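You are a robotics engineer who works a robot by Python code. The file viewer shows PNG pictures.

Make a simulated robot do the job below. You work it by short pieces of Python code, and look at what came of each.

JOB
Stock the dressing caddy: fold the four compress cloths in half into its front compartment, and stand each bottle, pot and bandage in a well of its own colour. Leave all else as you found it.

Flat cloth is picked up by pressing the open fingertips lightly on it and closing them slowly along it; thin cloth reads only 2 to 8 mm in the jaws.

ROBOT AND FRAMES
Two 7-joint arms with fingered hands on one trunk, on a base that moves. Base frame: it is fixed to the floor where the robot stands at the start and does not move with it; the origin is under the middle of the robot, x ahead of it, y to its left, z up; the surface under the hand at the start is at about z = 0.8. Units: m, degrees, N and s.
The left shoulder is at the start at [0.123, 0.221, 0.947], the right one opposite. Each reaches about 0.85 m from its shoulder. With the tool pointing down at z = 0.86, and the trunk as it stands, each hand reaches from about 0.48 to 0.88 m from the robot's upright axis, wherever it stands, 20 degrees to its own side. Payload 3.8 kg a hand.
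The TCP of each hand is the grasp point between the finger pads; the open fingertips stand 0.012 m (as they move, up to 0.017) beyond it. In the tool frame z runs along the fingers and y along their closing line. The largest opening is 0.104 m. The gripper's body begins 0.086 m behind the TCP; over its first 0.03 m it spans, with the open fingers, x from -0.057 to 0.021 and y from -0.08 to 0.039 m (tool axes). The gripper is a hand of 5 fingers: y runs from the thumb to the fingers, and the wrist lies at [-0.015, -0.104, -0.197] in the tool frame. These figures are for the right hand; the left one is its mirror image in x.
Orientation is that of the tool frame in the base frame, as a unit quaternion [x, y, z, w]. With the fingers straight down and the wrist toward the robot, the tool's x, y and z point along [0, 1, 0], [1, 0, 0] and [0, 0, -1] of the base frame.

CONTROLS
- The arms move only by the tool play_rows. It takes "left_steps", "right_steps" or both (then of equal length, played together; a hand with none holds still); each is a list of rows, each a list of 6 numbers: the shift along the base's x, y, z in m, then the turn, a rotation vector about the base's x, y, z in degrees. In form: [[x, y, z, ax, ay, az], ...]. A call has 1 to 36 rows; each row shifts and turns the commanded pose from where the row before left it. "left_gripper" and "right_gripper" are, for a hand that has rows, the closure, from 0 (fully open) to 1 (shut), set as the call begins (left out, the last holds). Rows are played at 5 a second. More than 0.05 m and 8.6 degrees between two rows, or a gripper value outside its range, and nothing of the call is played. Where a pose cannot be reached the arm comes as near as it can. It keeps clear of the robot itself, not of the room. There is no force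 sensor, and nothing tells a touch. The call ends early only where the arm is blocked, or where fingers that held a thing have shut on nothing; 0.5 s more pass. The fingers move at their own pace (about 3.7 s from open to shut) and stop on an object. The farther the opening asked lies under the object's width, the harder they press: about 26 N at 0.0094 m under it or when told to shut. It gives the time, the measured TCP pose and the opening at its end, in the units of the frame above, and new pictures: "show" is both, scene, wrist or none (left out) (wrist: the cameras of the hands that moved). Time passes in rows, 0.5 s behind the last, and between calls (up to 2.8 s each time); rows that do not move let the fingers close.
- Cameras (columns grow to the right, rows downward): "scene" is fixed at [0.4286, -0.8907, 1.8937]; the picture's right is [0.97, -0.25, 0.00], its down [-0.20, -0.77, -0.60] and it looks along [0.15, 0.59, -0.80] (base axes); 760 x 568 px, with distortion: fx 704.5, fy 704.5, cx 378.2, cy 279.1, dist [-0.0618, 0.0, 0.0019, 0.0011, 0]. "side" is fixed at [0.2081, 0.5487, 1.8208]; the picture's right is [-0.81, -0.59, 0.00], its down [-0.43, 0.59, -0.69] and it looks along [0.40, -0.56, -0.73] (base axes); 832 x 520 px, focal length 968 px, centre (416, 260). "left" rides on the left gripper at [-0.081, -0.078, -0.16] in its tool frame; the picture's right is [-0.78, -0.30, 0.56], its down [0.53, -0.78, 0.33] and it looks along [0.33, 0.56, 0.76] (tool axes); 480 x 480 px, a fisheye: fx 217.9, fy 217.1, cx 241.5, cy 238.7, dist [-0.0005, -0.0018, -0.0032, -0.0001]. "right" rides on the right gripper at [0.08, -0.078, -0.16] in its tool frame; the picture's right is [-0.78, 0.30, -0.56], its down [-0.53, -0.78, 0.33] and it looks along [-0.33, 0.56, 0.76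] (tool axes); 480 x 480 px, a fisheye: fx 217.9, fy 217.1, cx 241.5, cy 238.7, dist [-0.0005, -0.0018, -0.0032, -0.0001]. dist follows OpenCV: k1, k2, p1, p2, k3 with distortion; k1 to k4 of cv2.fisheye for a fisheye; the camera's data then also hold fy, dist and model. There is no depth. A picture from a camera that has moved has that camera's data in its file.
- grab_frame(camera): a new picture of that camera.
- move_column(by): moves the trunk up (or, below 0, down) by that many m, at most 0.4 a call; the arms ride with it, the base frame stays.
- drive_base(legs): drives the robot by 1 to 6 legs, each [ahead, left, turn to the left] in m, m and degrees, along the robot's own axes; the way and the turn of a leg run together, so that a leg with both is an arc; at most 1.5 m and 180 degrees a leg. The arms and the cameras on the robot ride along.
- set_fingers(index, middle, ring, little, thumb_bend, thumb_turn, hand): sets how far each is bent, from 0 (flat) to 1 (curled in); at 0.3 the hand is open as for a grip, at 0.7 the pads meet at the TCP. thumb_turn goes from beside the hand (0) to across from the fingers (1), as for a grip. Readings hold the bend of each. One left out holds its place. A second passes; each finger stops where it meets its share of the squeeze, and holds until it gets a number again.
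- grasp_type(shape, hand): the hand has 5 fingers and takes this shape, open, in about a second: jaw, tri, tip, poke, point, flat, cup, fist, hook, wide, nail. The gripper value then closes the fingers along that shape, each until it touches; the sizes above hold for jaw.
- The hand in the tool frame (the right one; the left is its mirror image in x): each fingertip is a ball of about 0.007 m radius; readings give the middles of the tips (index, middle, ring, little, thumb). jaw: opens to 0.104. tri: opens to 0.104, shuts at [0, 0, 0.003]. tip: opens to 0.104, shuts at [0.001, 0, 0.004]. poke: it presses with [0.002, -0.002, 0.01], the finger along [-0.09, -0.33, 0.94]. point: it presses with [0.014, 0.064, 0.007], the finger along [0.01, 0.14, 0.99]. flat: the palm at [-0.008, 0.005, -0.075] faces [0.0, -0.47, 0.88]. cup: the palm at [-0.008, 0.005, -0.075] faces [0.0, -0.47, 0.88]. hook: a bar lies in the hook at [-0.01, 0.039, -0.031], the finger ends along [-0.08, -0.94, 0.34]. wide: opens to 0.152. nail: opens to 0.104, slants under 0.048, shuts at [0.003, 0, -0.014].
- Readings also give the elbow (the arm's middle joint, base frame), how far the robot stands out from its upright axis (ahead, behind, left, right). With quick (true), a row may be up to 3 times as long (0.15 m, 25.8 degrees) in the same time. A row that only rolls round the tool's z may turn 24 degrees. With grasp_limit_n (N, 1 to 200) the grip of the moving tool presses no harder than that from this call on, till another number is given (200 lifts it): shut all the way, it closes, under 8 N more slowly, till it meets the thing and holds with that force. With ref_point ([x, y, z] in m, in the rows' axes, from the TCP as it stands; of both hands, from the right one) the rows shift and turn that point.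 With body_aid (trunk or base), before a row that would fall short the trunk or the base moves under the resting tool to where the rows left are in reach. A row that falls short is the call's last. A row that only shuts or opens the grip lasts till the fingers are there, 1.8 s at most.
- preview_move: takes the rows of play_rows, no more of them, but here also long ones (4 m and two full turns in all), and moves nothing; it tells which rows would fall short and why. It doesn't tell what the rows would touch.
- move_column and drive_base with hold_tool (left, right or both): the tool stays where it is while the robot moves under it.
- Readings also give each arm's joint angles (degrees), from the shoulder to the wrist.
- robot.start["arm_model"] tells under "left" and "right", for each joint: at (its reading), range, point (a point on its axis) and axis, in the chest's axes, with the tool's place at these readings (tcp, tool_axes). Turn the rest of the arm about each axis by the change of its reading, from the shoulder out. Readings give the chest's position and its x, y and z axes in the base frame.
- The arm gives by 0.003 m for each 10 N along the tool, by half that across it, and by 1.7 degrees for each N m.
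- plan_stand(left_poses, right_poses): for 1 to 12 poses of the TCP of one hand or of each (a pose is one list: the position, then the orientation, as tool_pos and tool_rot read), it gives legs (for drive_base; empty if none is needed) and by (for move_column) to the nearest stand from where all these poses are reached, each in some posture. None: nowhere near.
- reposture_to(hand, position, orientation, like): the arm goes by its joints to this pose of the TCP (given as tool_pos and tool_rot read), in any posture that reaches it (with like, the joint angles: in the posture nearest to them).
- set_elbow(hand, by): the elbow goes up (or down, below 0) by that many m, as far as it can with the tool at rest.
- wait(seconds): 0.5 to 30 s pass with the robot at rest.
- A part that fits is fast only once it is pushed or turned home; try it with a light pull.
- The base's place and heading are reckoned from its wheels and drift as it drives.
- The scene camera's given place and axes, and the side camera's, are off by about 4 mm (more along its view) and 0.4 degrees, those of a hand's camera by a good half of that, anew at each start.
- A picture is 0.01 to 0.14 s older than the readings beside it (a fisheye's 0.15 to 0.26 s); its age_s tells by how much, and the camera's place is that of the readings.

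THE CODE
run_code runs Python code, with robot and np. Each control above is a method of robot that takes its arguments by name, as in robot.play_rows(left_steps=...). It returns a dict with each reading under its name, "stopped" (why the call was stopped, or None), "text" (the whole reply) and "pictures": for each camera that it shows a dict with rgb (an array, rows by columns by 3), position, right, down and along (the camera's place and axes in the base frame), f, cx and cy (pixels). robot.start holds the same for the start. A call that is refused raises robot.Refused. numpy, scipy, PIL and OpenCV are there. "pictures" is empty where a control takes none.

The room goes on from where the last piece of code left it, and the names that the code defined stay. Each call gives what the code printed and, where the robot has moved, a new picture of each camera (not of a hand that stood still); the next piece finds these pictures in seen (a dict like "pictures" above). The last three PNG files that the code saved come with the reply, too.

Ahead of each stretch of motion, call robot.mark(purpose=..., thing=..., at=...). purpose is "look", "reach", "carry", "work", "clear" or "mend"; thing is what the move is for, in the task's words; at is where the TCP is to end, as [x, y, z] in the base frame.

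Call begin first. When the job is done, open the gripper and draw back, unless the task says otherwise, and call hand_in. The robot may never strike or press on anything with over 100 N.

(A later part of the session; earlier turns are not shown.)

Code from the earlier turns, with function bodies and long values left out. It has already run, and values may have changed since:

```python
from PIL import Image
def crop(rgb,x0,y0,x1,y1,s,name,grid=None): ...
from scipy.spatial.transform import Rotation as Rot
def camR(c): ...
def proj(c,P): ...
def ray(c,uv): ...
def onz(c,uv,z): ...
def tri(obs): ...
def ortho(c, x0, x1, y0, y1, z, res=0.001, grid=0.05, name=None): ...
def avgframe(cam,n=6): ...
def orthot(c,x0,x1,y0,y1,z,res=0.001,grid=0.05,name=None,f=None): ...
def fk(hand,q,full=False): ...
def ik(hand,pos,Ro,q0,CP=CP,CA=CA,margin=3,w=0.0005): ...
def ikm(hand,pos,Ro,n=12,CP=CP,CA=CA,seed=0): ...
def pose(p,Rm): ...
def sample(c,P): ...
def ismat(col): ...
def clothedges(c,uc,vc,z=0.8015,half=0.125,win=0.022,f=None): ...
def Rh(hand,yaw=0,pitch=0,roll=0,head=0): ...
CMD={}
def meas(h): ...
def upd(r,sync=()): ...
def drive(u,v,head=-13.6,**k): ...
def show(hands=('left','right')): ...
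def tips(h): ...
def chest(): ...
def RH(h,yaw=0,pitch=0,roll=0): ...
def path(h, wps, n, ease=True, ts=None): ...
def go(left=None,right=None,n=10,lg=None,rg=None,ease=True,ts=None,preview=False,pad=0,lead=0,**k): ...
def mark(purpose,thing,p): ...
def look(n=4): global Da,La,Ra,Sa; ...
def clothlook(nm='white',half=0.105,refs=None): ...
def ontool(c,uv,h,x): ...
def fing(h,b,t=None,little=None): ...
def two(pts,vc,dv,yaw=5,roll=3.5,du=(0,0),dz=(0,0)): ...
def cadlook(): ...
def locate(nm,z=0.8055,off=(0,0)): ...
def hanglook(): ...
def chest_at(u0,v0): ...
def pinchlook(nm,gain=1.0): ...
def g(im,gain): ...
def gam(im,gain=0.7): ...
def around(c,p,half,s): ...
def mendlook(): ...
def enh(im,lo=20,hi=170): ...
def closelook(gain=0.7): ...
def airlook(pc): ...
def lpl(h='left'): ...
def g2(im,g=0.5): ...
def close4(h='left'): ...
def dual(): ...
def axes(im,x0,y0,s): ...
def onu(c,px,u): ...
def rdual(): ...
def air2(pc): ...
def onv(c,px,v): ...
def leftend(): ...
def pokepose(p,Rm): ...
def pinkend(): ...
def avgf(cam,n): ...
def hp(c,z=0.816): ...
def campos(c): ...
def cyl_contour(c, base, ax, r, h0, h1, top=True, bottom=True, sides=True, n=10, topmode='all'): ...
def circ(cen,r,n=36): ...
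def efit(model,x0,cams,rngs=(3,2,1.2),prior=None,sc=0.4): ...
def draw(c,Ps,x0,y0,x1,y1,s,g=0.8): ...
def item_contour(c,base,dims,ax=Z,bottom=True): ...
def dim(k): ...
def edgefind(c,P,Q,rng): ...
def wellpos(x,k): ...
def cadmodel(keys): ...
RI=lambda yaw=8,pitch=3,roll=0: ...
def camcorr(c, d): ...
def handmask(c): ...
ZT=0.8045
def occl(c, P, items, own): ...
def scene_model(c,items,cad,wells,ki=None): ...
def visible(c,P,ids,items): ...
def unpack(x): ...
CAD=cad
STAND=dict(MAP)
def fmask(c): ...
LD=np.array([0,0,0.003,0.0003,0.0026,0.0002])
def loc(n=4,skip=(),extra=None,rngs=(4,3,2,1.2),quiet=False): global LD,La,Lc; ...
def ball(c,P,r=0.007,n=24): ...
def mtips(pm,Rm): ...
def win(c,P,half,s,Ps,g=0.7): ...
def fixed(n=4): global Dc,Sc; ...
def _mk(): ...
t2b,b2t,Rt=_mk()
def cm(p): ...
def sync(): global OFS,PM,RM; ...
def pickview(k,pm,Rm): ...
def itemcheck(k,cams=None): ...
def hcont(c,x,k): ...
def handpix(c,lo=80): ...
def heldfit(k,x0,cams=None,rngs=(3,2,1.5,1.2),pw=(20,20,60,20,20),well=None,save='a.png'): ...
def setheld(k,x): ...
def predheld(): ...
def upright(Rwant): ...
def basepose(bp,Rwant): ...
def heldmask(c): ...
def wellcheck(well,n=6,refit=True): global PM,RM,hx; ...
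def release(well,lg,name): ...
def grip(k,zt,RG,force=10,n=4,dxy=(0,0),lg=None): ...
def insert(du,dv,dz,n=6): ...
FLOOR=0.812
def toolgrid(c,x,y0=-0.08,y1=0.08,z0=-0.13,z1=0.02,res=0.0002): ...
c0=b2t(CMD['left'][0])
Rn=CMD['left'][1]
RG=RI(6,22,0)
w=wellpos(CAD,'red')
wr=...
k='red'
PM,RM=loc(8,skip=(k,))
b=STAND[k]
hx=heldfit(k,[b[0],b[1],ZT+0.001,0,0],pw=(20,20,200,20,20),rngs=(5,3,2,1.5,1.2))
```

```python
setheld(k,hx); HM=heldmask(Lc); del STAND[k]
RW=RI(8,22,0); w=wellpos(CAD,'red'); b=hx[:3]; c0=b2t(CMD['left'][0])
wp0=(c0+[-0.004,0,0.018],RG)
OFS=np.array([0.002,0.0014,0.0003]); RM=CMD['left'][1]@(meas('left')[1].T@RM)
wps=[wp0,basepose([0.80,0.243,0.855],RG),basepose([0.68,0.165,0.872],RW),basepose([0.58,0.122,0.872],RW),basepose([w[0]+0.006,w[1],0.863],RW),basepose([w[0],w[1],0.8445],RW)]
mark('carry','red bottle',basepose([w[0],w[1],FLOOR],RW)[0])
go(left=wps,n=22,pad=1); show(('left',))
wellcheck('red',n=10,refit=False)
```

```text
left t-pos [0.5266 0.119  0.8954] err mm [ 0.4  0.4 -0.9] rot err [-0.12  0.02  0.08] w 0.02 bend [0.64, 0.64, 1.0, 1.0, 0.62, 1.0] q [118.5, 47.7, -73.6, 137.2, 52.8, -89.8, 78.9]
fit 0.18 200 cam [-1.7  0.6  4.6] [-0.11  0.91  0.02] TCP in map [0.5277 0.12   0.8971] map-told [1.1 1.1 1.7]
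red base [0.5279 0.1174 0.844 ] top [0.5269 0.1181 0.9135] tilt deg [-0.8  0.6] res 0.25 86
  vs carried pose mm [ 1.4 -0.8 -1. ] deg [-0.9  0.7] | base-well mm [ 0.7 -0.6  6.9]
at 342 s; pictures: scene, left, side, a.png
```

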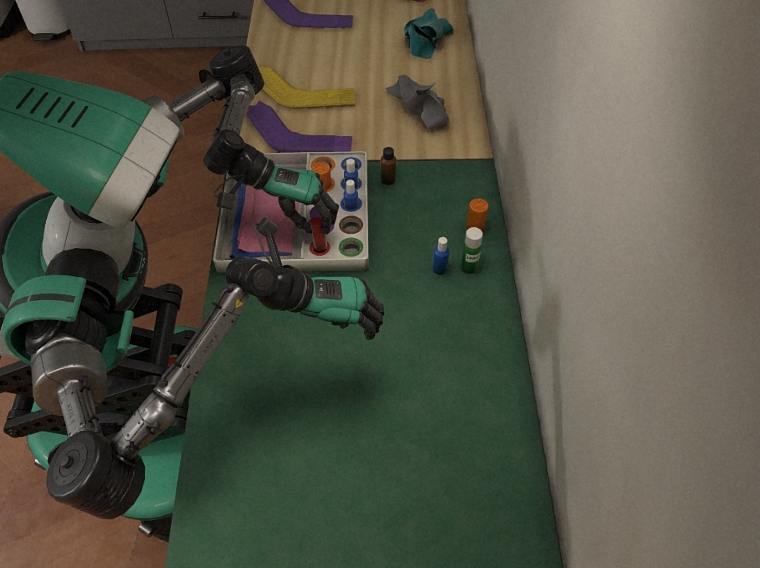

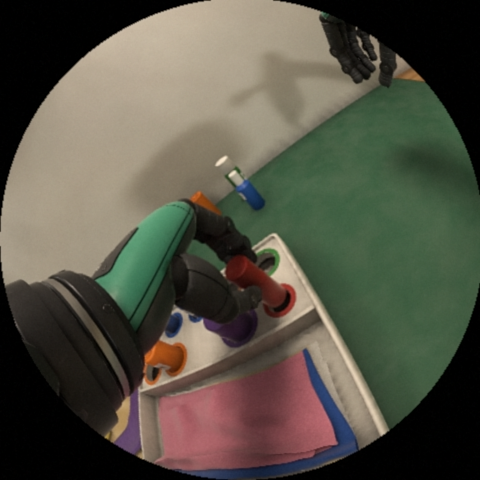

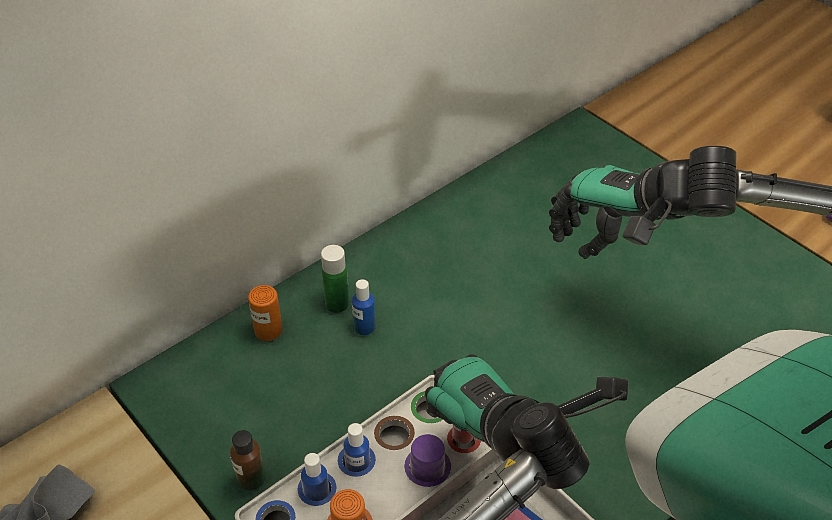

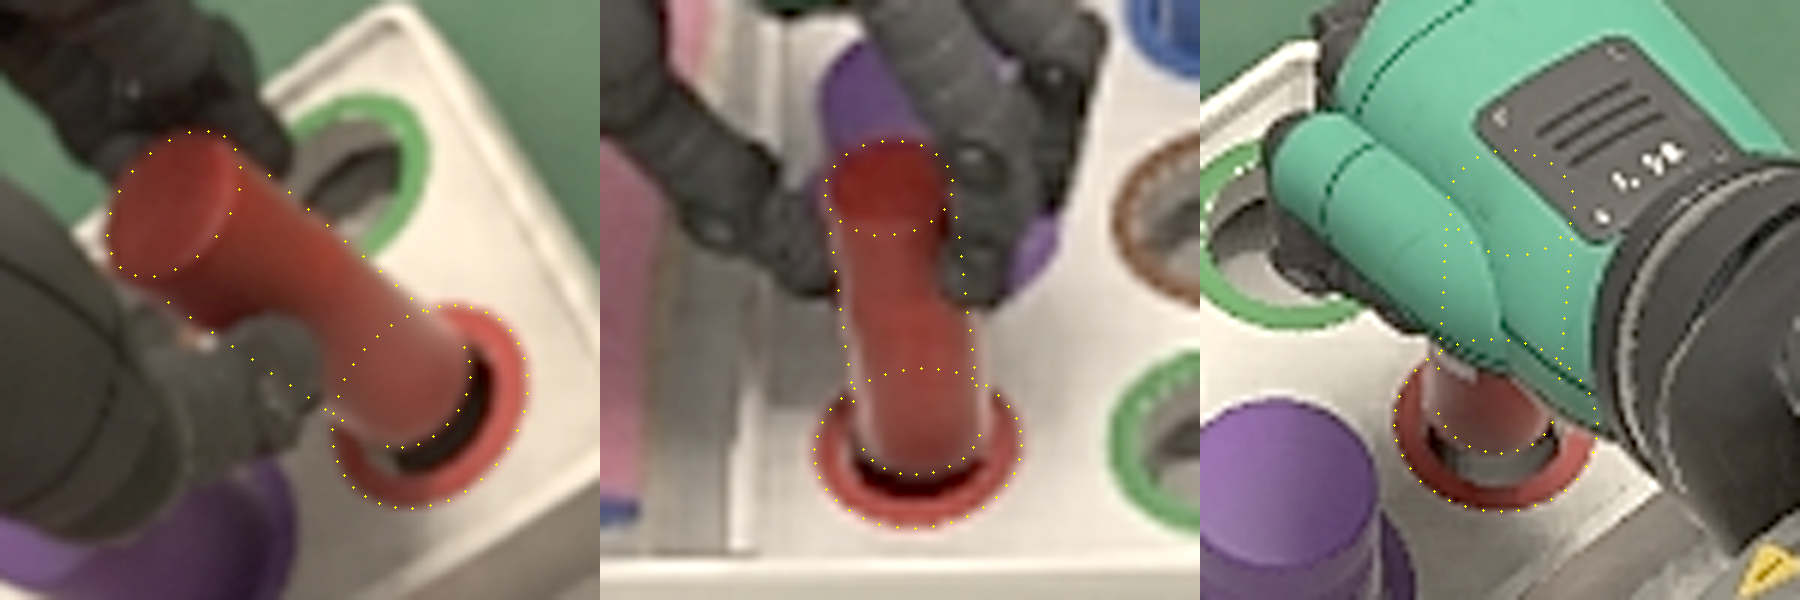

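```python
insert(-0.0007,0.0002,0.033)
wellcheck('red',n=6,refit=False); print(mtips(PM,RM).round(4))
```

```text
left t-pos [0.5258 0.1183 0.8651] err mm [ 0.3 -0.5  1.8] rot err [-0.13 -0.15  0.15] w 0.0197 bend [0.64, 0.64, 1.0, 1.0, 0.62, 1.0] q [116.1, 48.8, -77.5, 139.2, 47.4, -87.9, 81.2]
fit 0.17 141 cam [-2.1  0.5  5.1] [-0.    1.04  0.07] TCP in map [0.5261 0.1196 0.8672] map-told [0.3 1.4 2.1]
red base [0.5269 0.1174 0.8146] top [0.5252 0.1182 0.8841] tilt deg [-1.5  0.6] res 0.42 75
  vs carried pose mm [ 2.  -0.5 -0.4] deg [-1.6  0.9] | base-well mm [ -0.2  -0.6 -22.5]
[[0.5405 0.1085 0.8698]
 [0.5425 0.1256 0.8671]
 [0.5054 0.15   0.9284]
 [0.5045 0.1624 0.9304]
 [0.5102 0.1218 0.8602]]
at 344 s; pictures: scene, left, side, a.png
```

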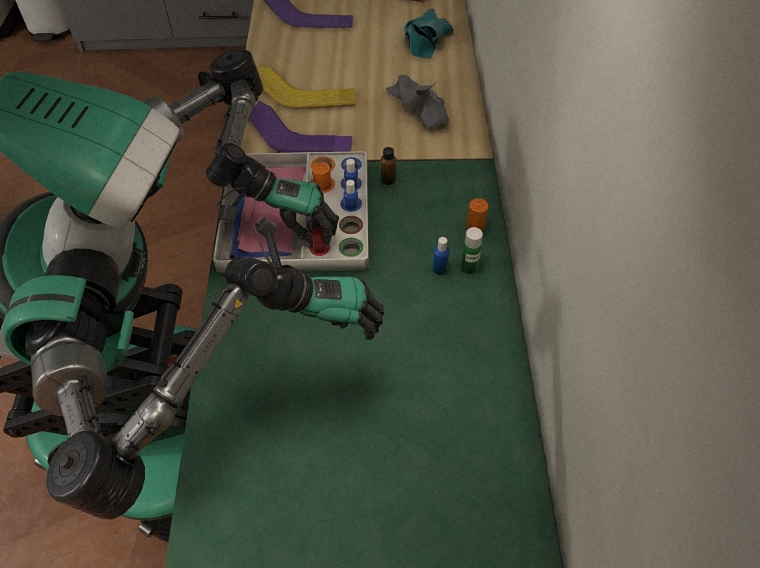

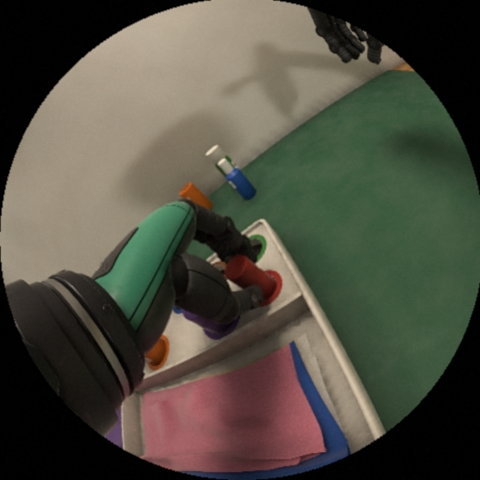

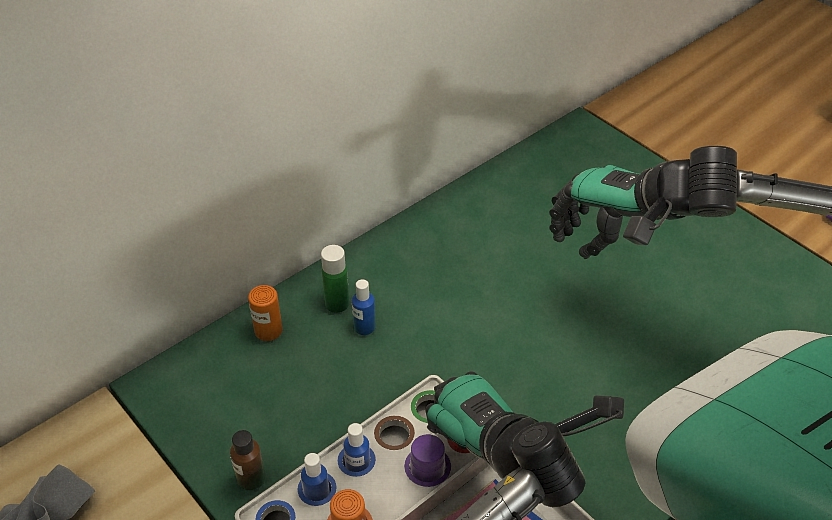

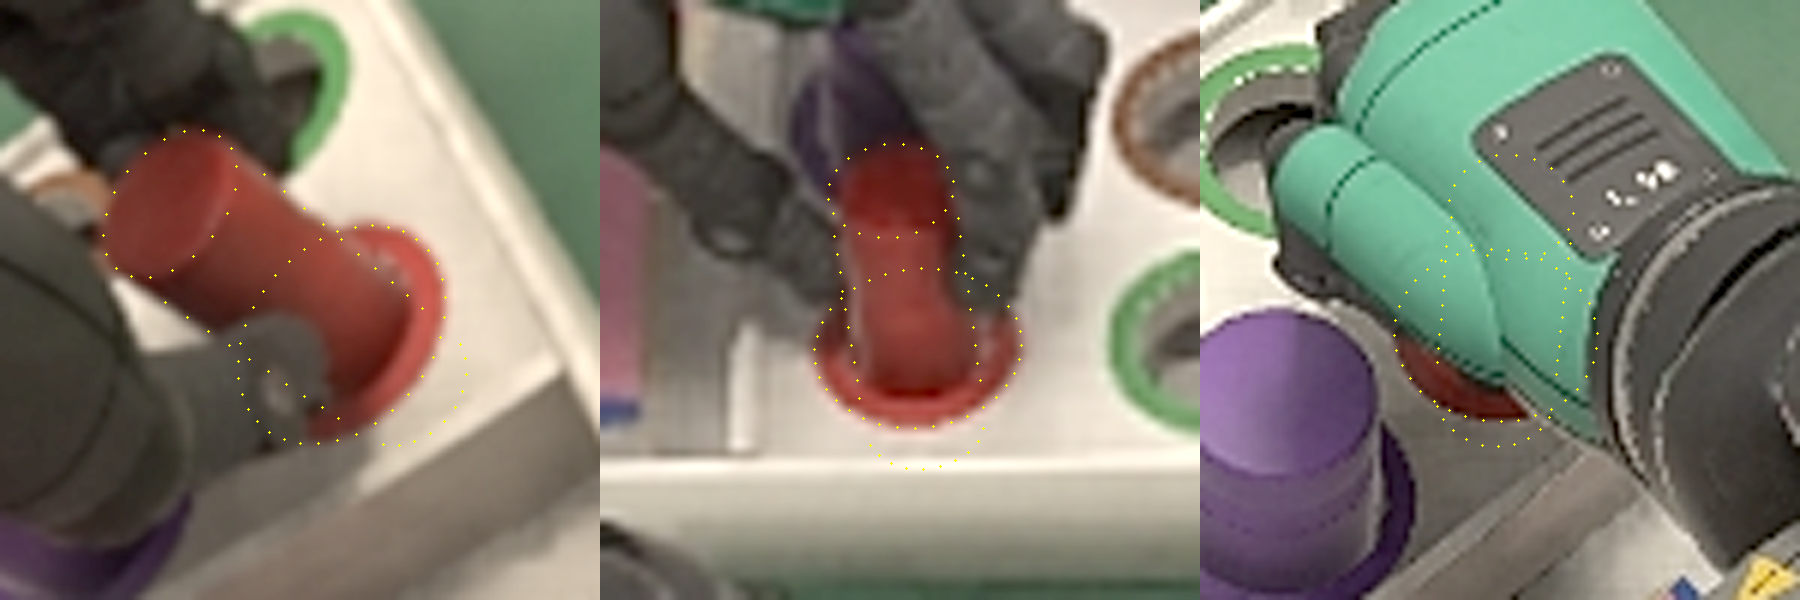

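```python
release('red',0.68,'red bottle')
OFS=np.array([0.002,0.0014,0.0003]); k='orange2'; b=STAND[k]; c0=b2t(CMD['left'][0]); Rn=CMD['left'][1]
RG=RI(6,15,0)
wr=[(c0+[0,0,0.03],Rn),(c0+[0.02,0.004,0.058],Rn),(cm([0.70,0.162,0.938]),RG),(cm([b[0]-0.022,b[1]-0.002,0.920]),RG),(cm([b[0]-0.002,b[1],0.900]),RG)]
mark('reach','orange bandage',cm([b[0]-0.002,b[1],0.863]))
go(left=wr,n=19,pad=1,lg=0.5)
show(('left',)); PM,RM=loc(8); sync(); pickview(k,PM,RM); itemcheck(k); itemcheck('red'); print(mtips(PM,RM).round(4))
```

```text
released w 0.0336
left t-pos [0.8401 0.1858 0.8991] err mm [ 0.3  0.3 -0.6] rot err [ 0.04  0.08 -0.1 ] w 0.0499 bend [0.5, 0.5, 0.95, 0.96, 0.52, 1.0] q [117.2, 22.5, -75.0, 57.4, 58.7, -60.0, 31.6]
fit 0.28 166 cam [-0.8 -2.7  0.7] [0.42 0.45 0.24] TCP in map [0.8427 0.1855 0.8984] map-told [ 2.7 -0.3 -0.7]
  orange2 left [ 0.6 -0.5] 0.22 42 |  orange2 scene [-0.1  0.2] 0.31 44 |  orange2 side [0.1 0.3] 0.33 43 |
  red left [0. 0.] 0.0 2 |  red scene [1.  0.6] 0.25 48 |  red side [1.1 0.1] 0.38 49 |
[[0.8745 0.174  0.903 ]
 [0.8763 0.1917 0.9029]
 [0.8251 0.2122 0.9503]
 [0.8231 0.2231 0.957 ]
 [0.8105 0.1893 0.8874]]
at 350 s; pictures: scene, left, side, a.png
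```

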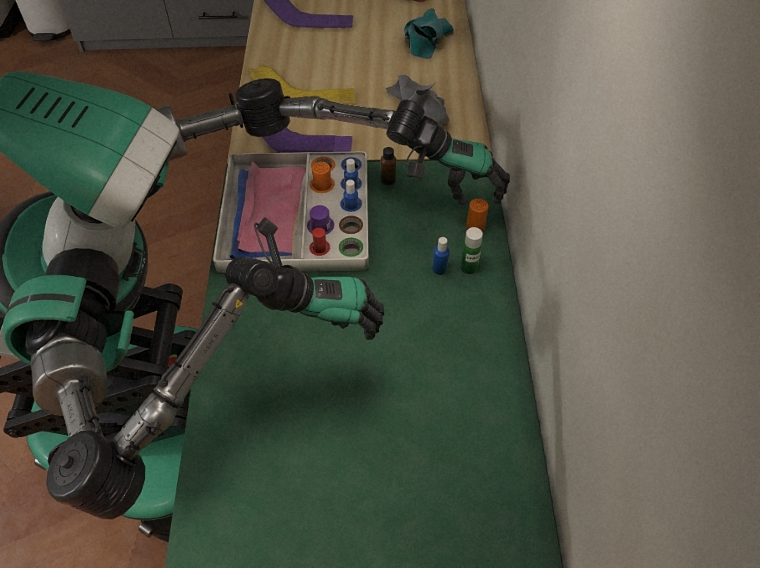

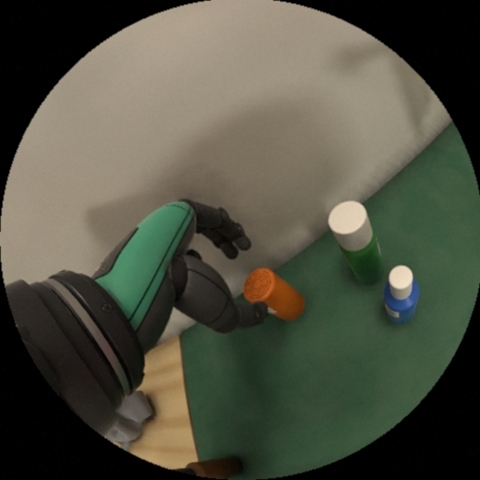

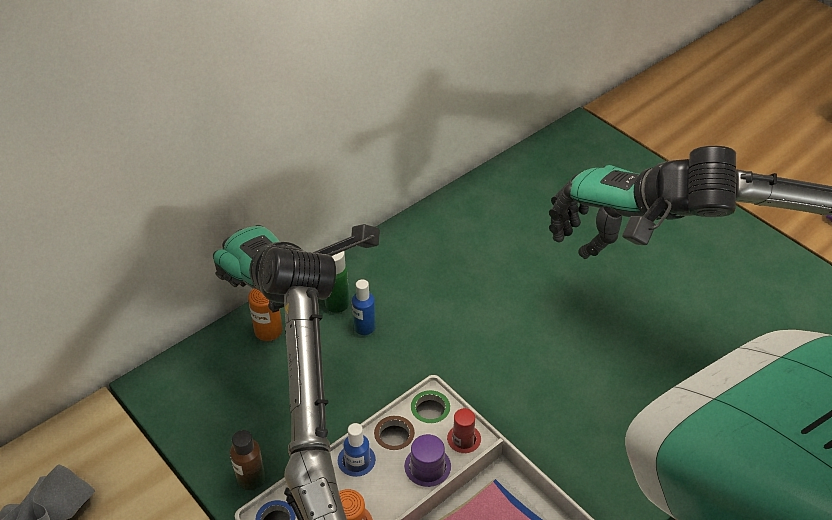

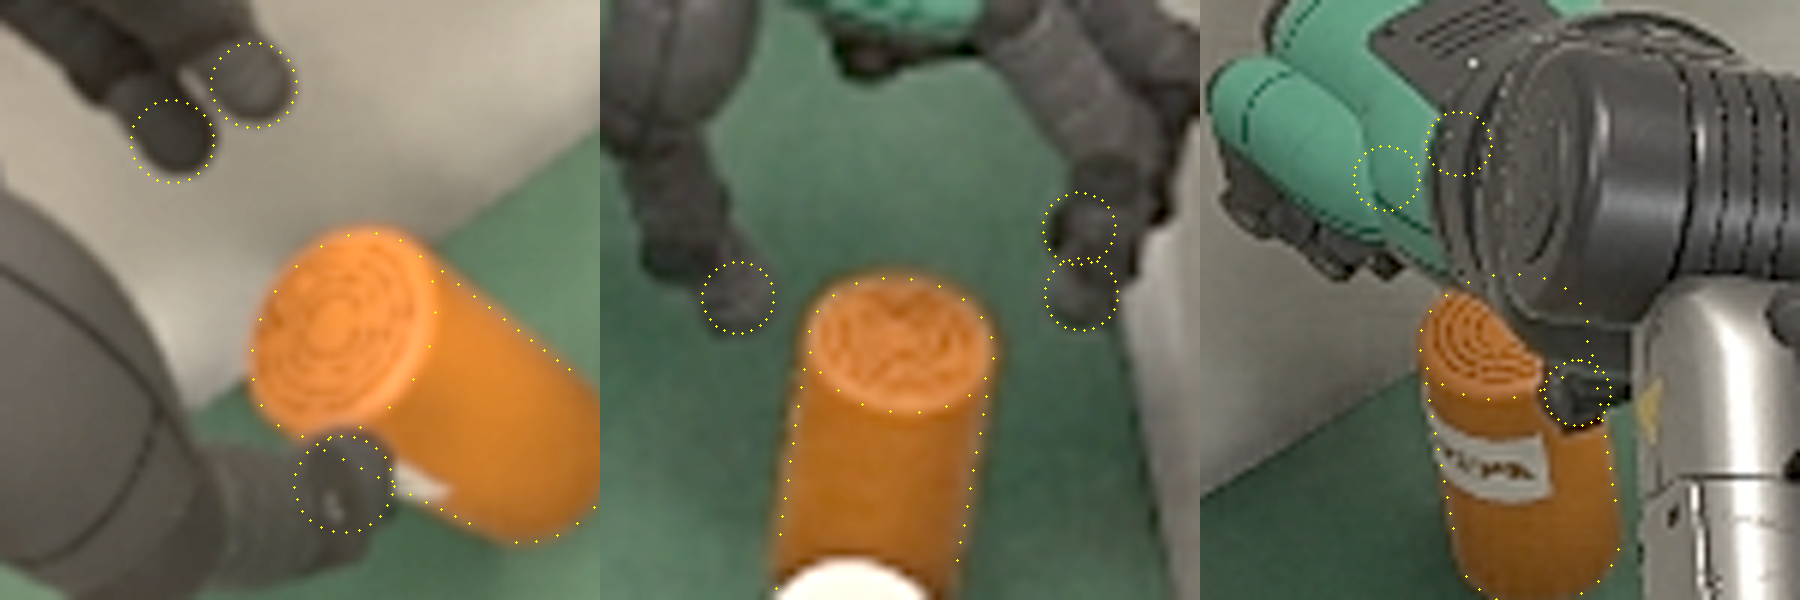

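```python
k='orange2'
grip(k,0.863,RG,force=10,n=5,dxy=(-0.0008,-0.0005))
PM,RM=loc(8,skip=(k,)); print(LD); sync(); fixed(8); b=STAND[k]
hx=heldfit(k,[b[0],b[1],ZT+0.001,0,0],pw=(20,20,200,20,20),rngs=(5,3,2,1.5,1.2)); print(mtips(PM,RM).round(4))
```

```text
left t-pos [0.8401 0.1864 0.8632] err mm [ 0.2 -0.2 -1.1] rot err [-0.03 -0.01 -0.11] w 0.0331 bend [0.58, 0.58, 0.99, 1.0, 0.57, 1.0] q [115.0, 24.3, -78.0, 60.2, 57.6, -56.7, 34.8]
[[-0.0089, 0.0228, 0.0043], [0.0083, 0.0231, 0.0044], [0.0236, -0.0074, -0.0612], [0.0364, -0.0067, -0.0667], [-0.0006, -0.0251, 0.0028]]
fit 0.27 105 cam [-2.  -1.6  1. ] [0.46 0.14 0.2 ] TCP in map [0.8423 0.1872 0.8636] map-told [2.2 0.8 0.4]
[-0.00204249 -0.00163106  0.00099168  0.00159413  0.00048123  0.00070423]
orange2 base [0.8452 0.1862 0.8075] top [0.8426 0.1849 0.8784] tilt deg [-2.  -1.1] res 0.22 83
[[0.8644 0.1759 0.8652]
 [0.8665 0.193  0.8653]
 [0.822  0.2126 0.921 ]
 [0.8226 0.2254 0.9266]
 [0.8188 0.1891 0.8545]]
at 353 s; pictures: scene, left, side, a.png
```

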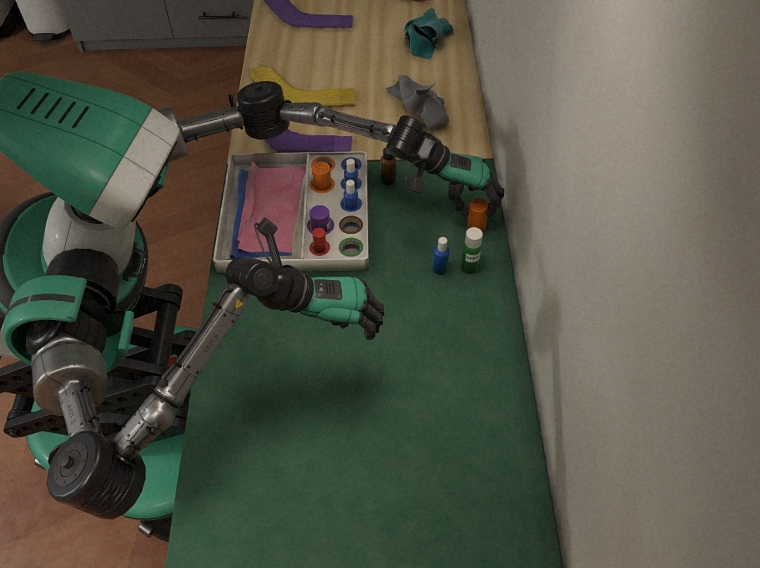

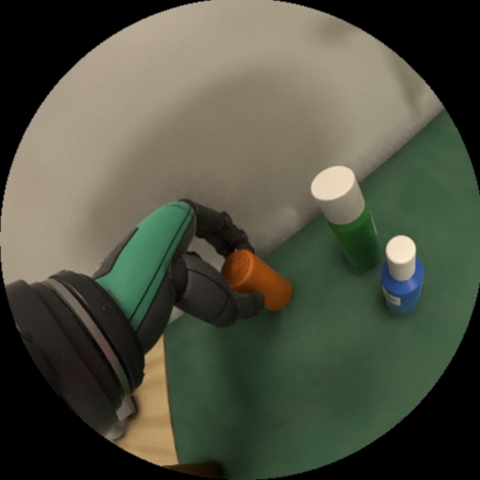

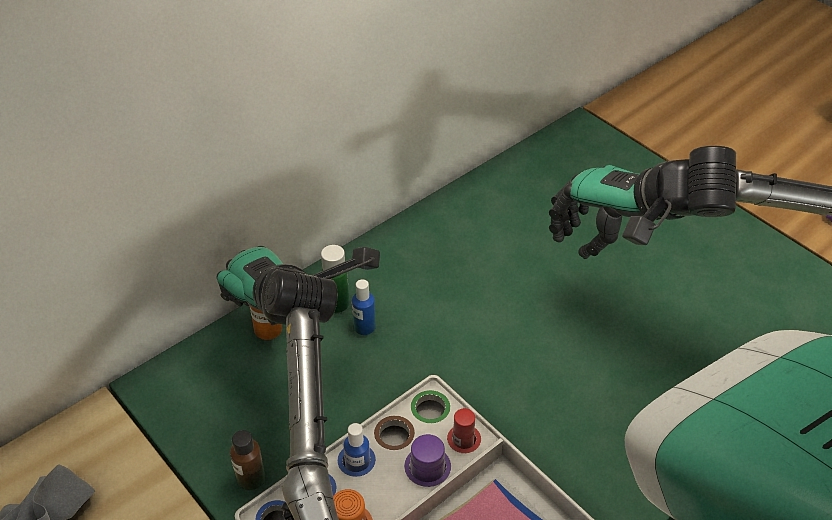

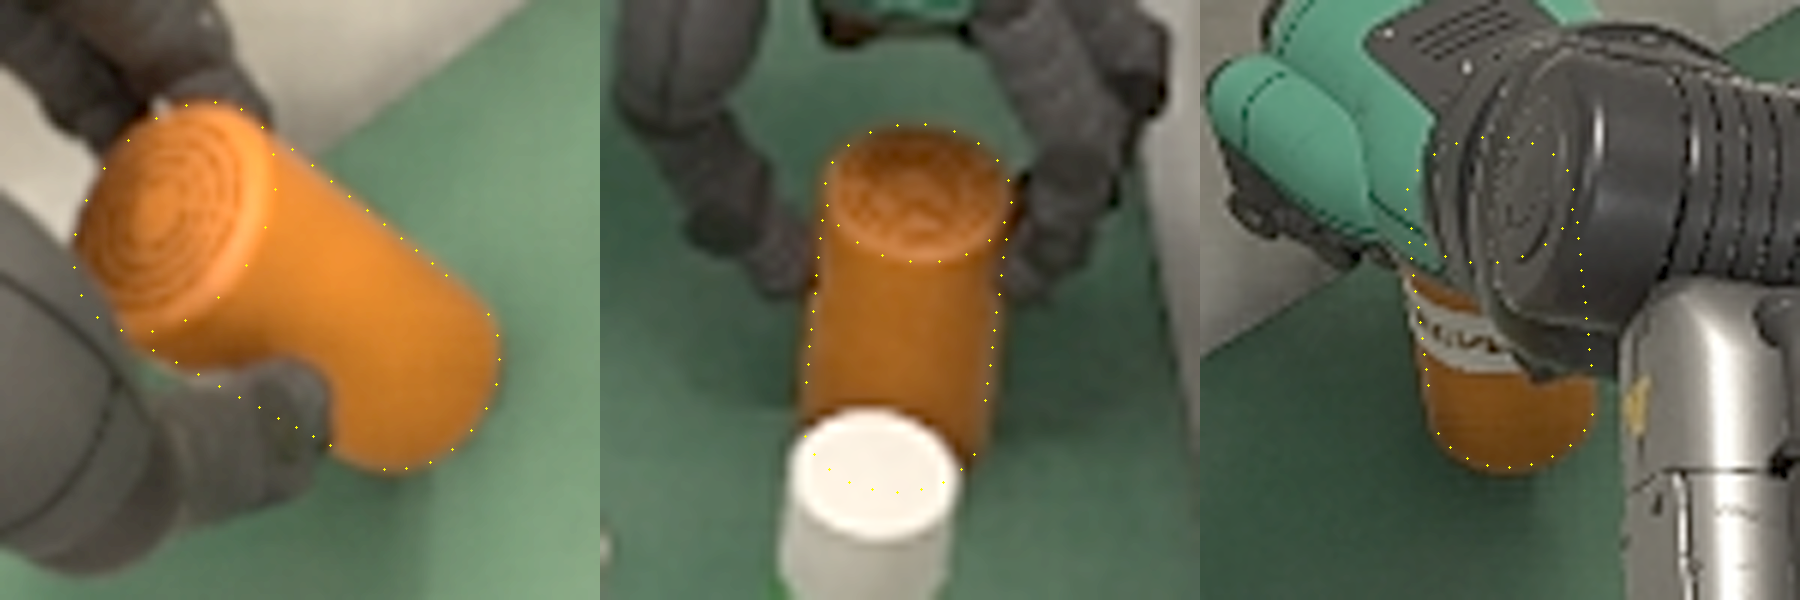

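```python
setheld(k,hx); HM=heldmask(Lc); del STAND[k]
RW=RI(4,15,0); w=wellpos(CAD,'orangeB'); b=hx[:3]; c0=b2t(CMD['left'][0])
wp0=(c0+[-0.004,0.001,0.020],RG)
def typ():
    global OFS,RM
    OFS=np.array([0.0016,0.0014,0.0008]); RM=Rot.from_rotvec(t2b(np.radians([0.05,0.6,0.05]))).as_matrix()@CMD['left'][1]
typ()
wps=[wp0,basepose([0.805,0.208,0.872],RG),basepose([0.70,0.27,0.918],RW),basepose([0.585,0.337,0.918],RW),basepose([w[0]+0.008,w[1],0.882],RW),basepose([w[0],w[1],0.8445],RW)]
mark('carry','orange bandage',basepose([w[0],w[1],FLOOR],RW)[0])
go(left=wps,n=24,pad=1); show(('left',))
wellcheck('orangeB',n=10,refit=False)
```

```text
left t-pos [0.5254 0.3517 0.8994] err mm [ 0.2  0.3 -0.5] rot err [-0.07 -0.19  0.11] w 0.0322 bend [0.58, 0.58, 1.0, 1.0, 0.57, 1.0] q [113.5, 94.3, -65.5, 136.2, 76.0, -67.2, 42.7]
fit 0.17 423 cam [-2.3  0.1  3.6] [0.1  0.53 0.09] TCP in map [0.5265 0.3533 0.9011] map-told [1.  1.6 1.7]
orange2 base [0.5276 0.3516 0.8441] top [0.5272 0.3518 0.9151] tilt deg [-0.3  0.2] res 0.29 90
  vs carried pose mm [-0.1  0.3 -0.8] deg [-0.   0.2] | base-well mm [-0.1  0.8  7. ]
at 358 s; pictures: scene, left, side, a.png
```

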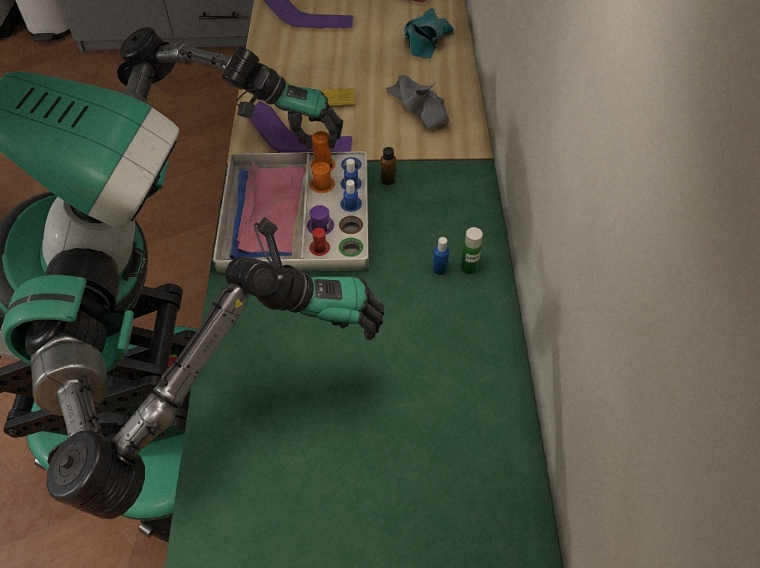

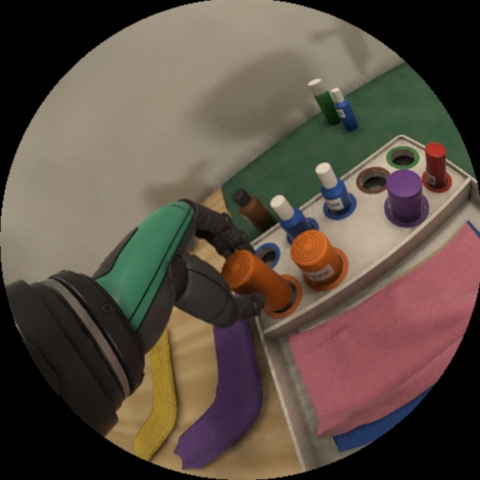

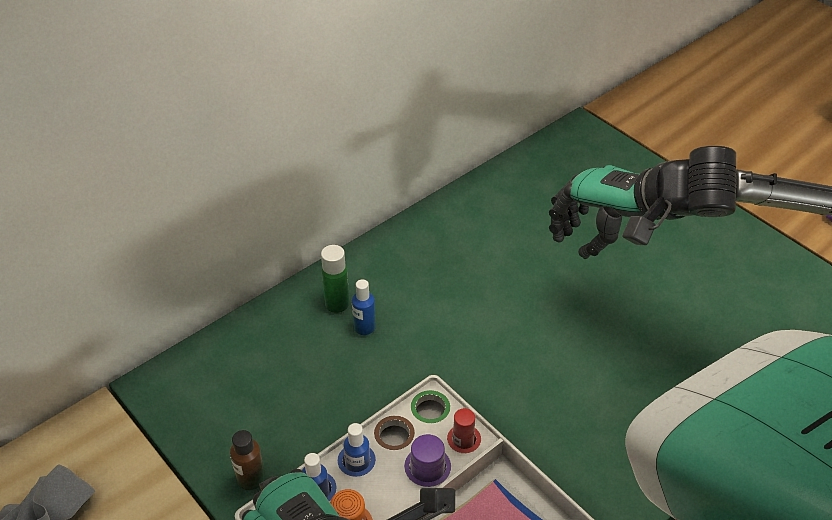

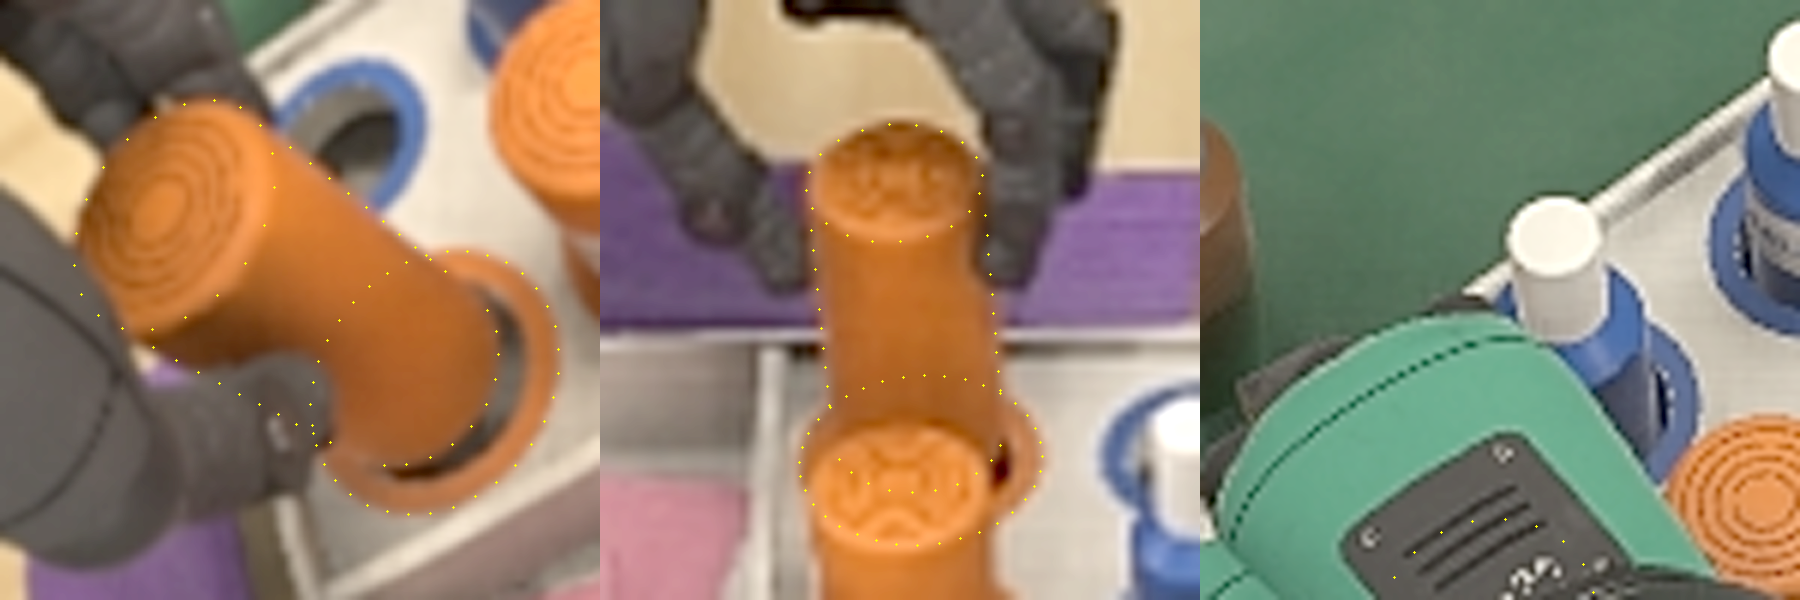

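```python
insert(0.0002,-0.0006,0.0325)
wellcheck('orangeB',n=6,refit=False); print(mtips(PM,RM).round(4))
```

```text
left t-pos [0.5257 0.3504 0.8685] err mm [ 0.3 -0.3  1.1] rot err [-0.14 -0.27  0.1 ] w 0.0322 bend [0.58, 0.58, 1.0, 1.0, 0.57, 1.0] q [109.8, 96.5, -68.3, 138.6, 71.1, -62.2, 44.8]
fit 0.18 403 cam [-2.3  0.8  5.5] [-0.01  0.66  0.07] TCP in map [0.5265 0.3524 0.8716] map-told [0.7 1.9 3.1]
orange2 base [0.5281 0.3509 0.8133] top [0.5281 0.351  0.8843] tilt deg [-0.   0.1] res 0.27 71
  vs carried pose mm [ 0.6  0.7 -2.1] deg [ 0.2 -0.1] | base-well mm [  0.4   0.1 -23.8]
[[0.5484 0.341  0.8733]
 [0.549  0.3582 0.8718]
 [0.5084 0.3791 0.9338]
 [0.507  0.3924 0.9389]
 [0.5035 0.3535 0.863 ]]
at 360 s; pictures: scene, left, side, a.png
```

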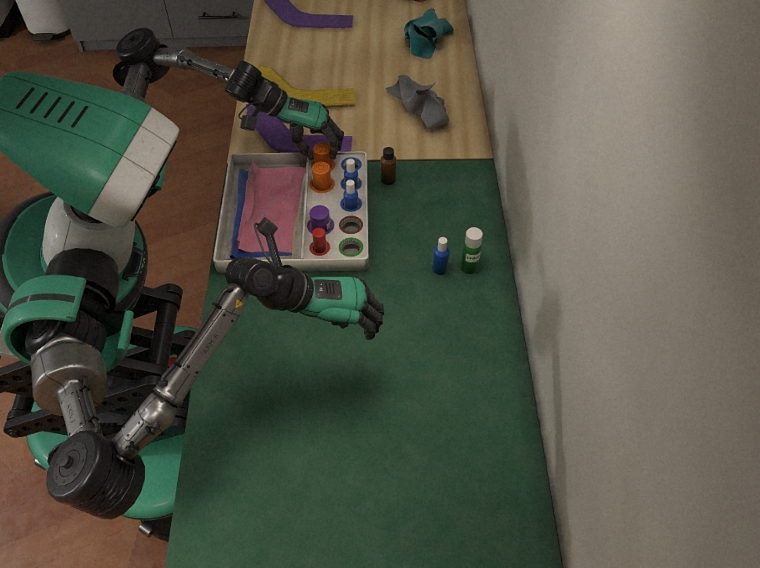

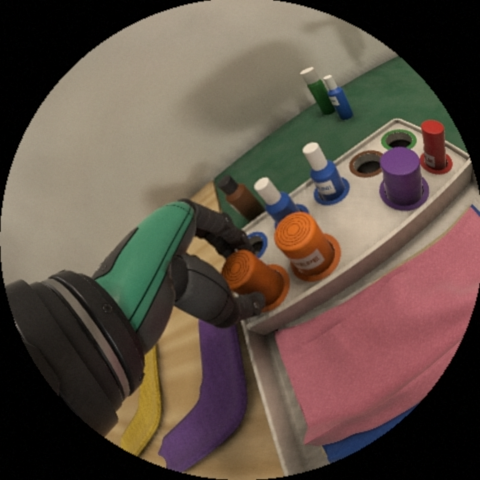

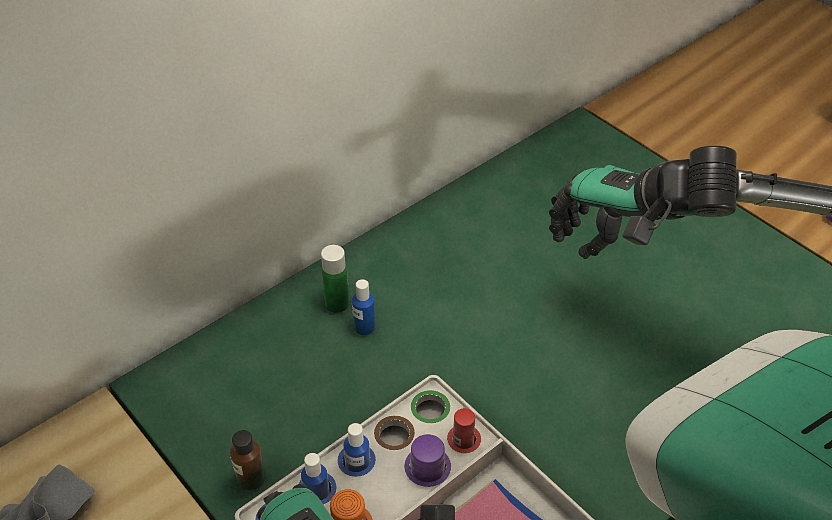

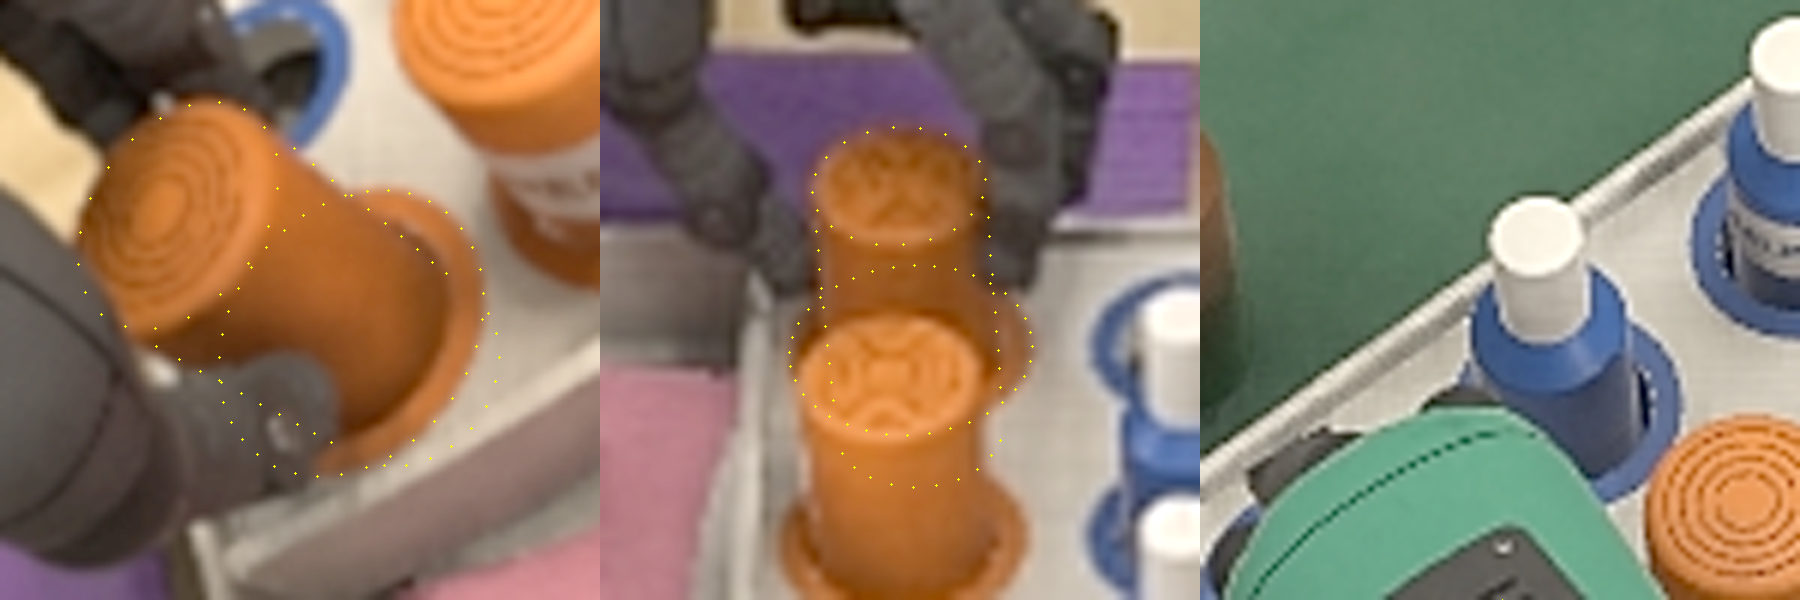

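```python
release('orangeB',0.52,'orange bandage')
OFS=np.array([0.002,0.0014,0.0003]); k='brown'; b=STAND[k]; c0=b2t(CMD['left'][0]); Rn=CMD['left'][1]
RG=RI(4,3,0)
wr=[(c0+[0,0,0.028],Rn),(c0+[0.025,-0.001,0.056],RI(4,12,0)),(cm([b[0]-0.03,b[1]+0.004,0.927]),RG),(cm([b[0],b[1],0.910]),RG)]
mark('reach','brown bottle',cm([b[0],b[1],0.884]))
go(left=wr,n=13,pad=1)
show(('left',)); PM,RM=loc(8); sync(); pickview(k,PM,RM); itemcheck(k); itemcheck('orange2'); print(mtips(PM,RM).round(4))
out=[]
for c,half,s in((Lc,37,8),(Sc,25,12)):
    d=b2t(np.array(c['position']))-b; d[2]=0; d/=np.linalg.norm(d)
    Ps=np.array([b+d*0.011+[0,0,h] for h in (0.06,0.065,0.07,0.075,0.08,0.0855)])
    o=win(c,b+[0,0,0.06],half,s,Ps); out.append(o[:592,:592])
Image.fromarray(np.hstack(out)).save('b.png')
```

```text
released w 0.0496
left t-pos [0.6673 0.3336 0.9094] err mm [ 0.7  0.5 -0.3] rot err [-0.1  -0.04 -0.06] w 0.0496 bend [0.51, 0.51, 0.95, 0.96, 0.5, 1.0] q [117.5, 60.0, -70.2, 97.9, 73.6, -79.0, 32.5]
fit 0.16 437 cam [-4.   0.2  6.5] [-0.03  0.79 -0.  ] TCP in map [0.6656 0.3348 0.9128] map-told [-1.7  1.2  3.4]
  brown left [-0.7 -0.4] 0.37 32 |  brown scene [-0.  -0.5] 0.13 56 |  brown side [ 0.6 -0.4] 0.29 44 |
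  orange2 left [0.6 1.7] 0.3 41 |  orange2 scene [0.6 1.8] 0.15 45 |  orange2 side [0. 0.] 0.0 2 |
[[0.6972 0.3244 0.9102]
 [0.6987 0.3399 0.91  ]
 [0.658  0.3612 0.9677]
 [0.6576 0.3718 0.9744]
 [0.6332 0.3374 0.9085]]
at 364 s; pictures: scene, left, side, a.png, b.png
```

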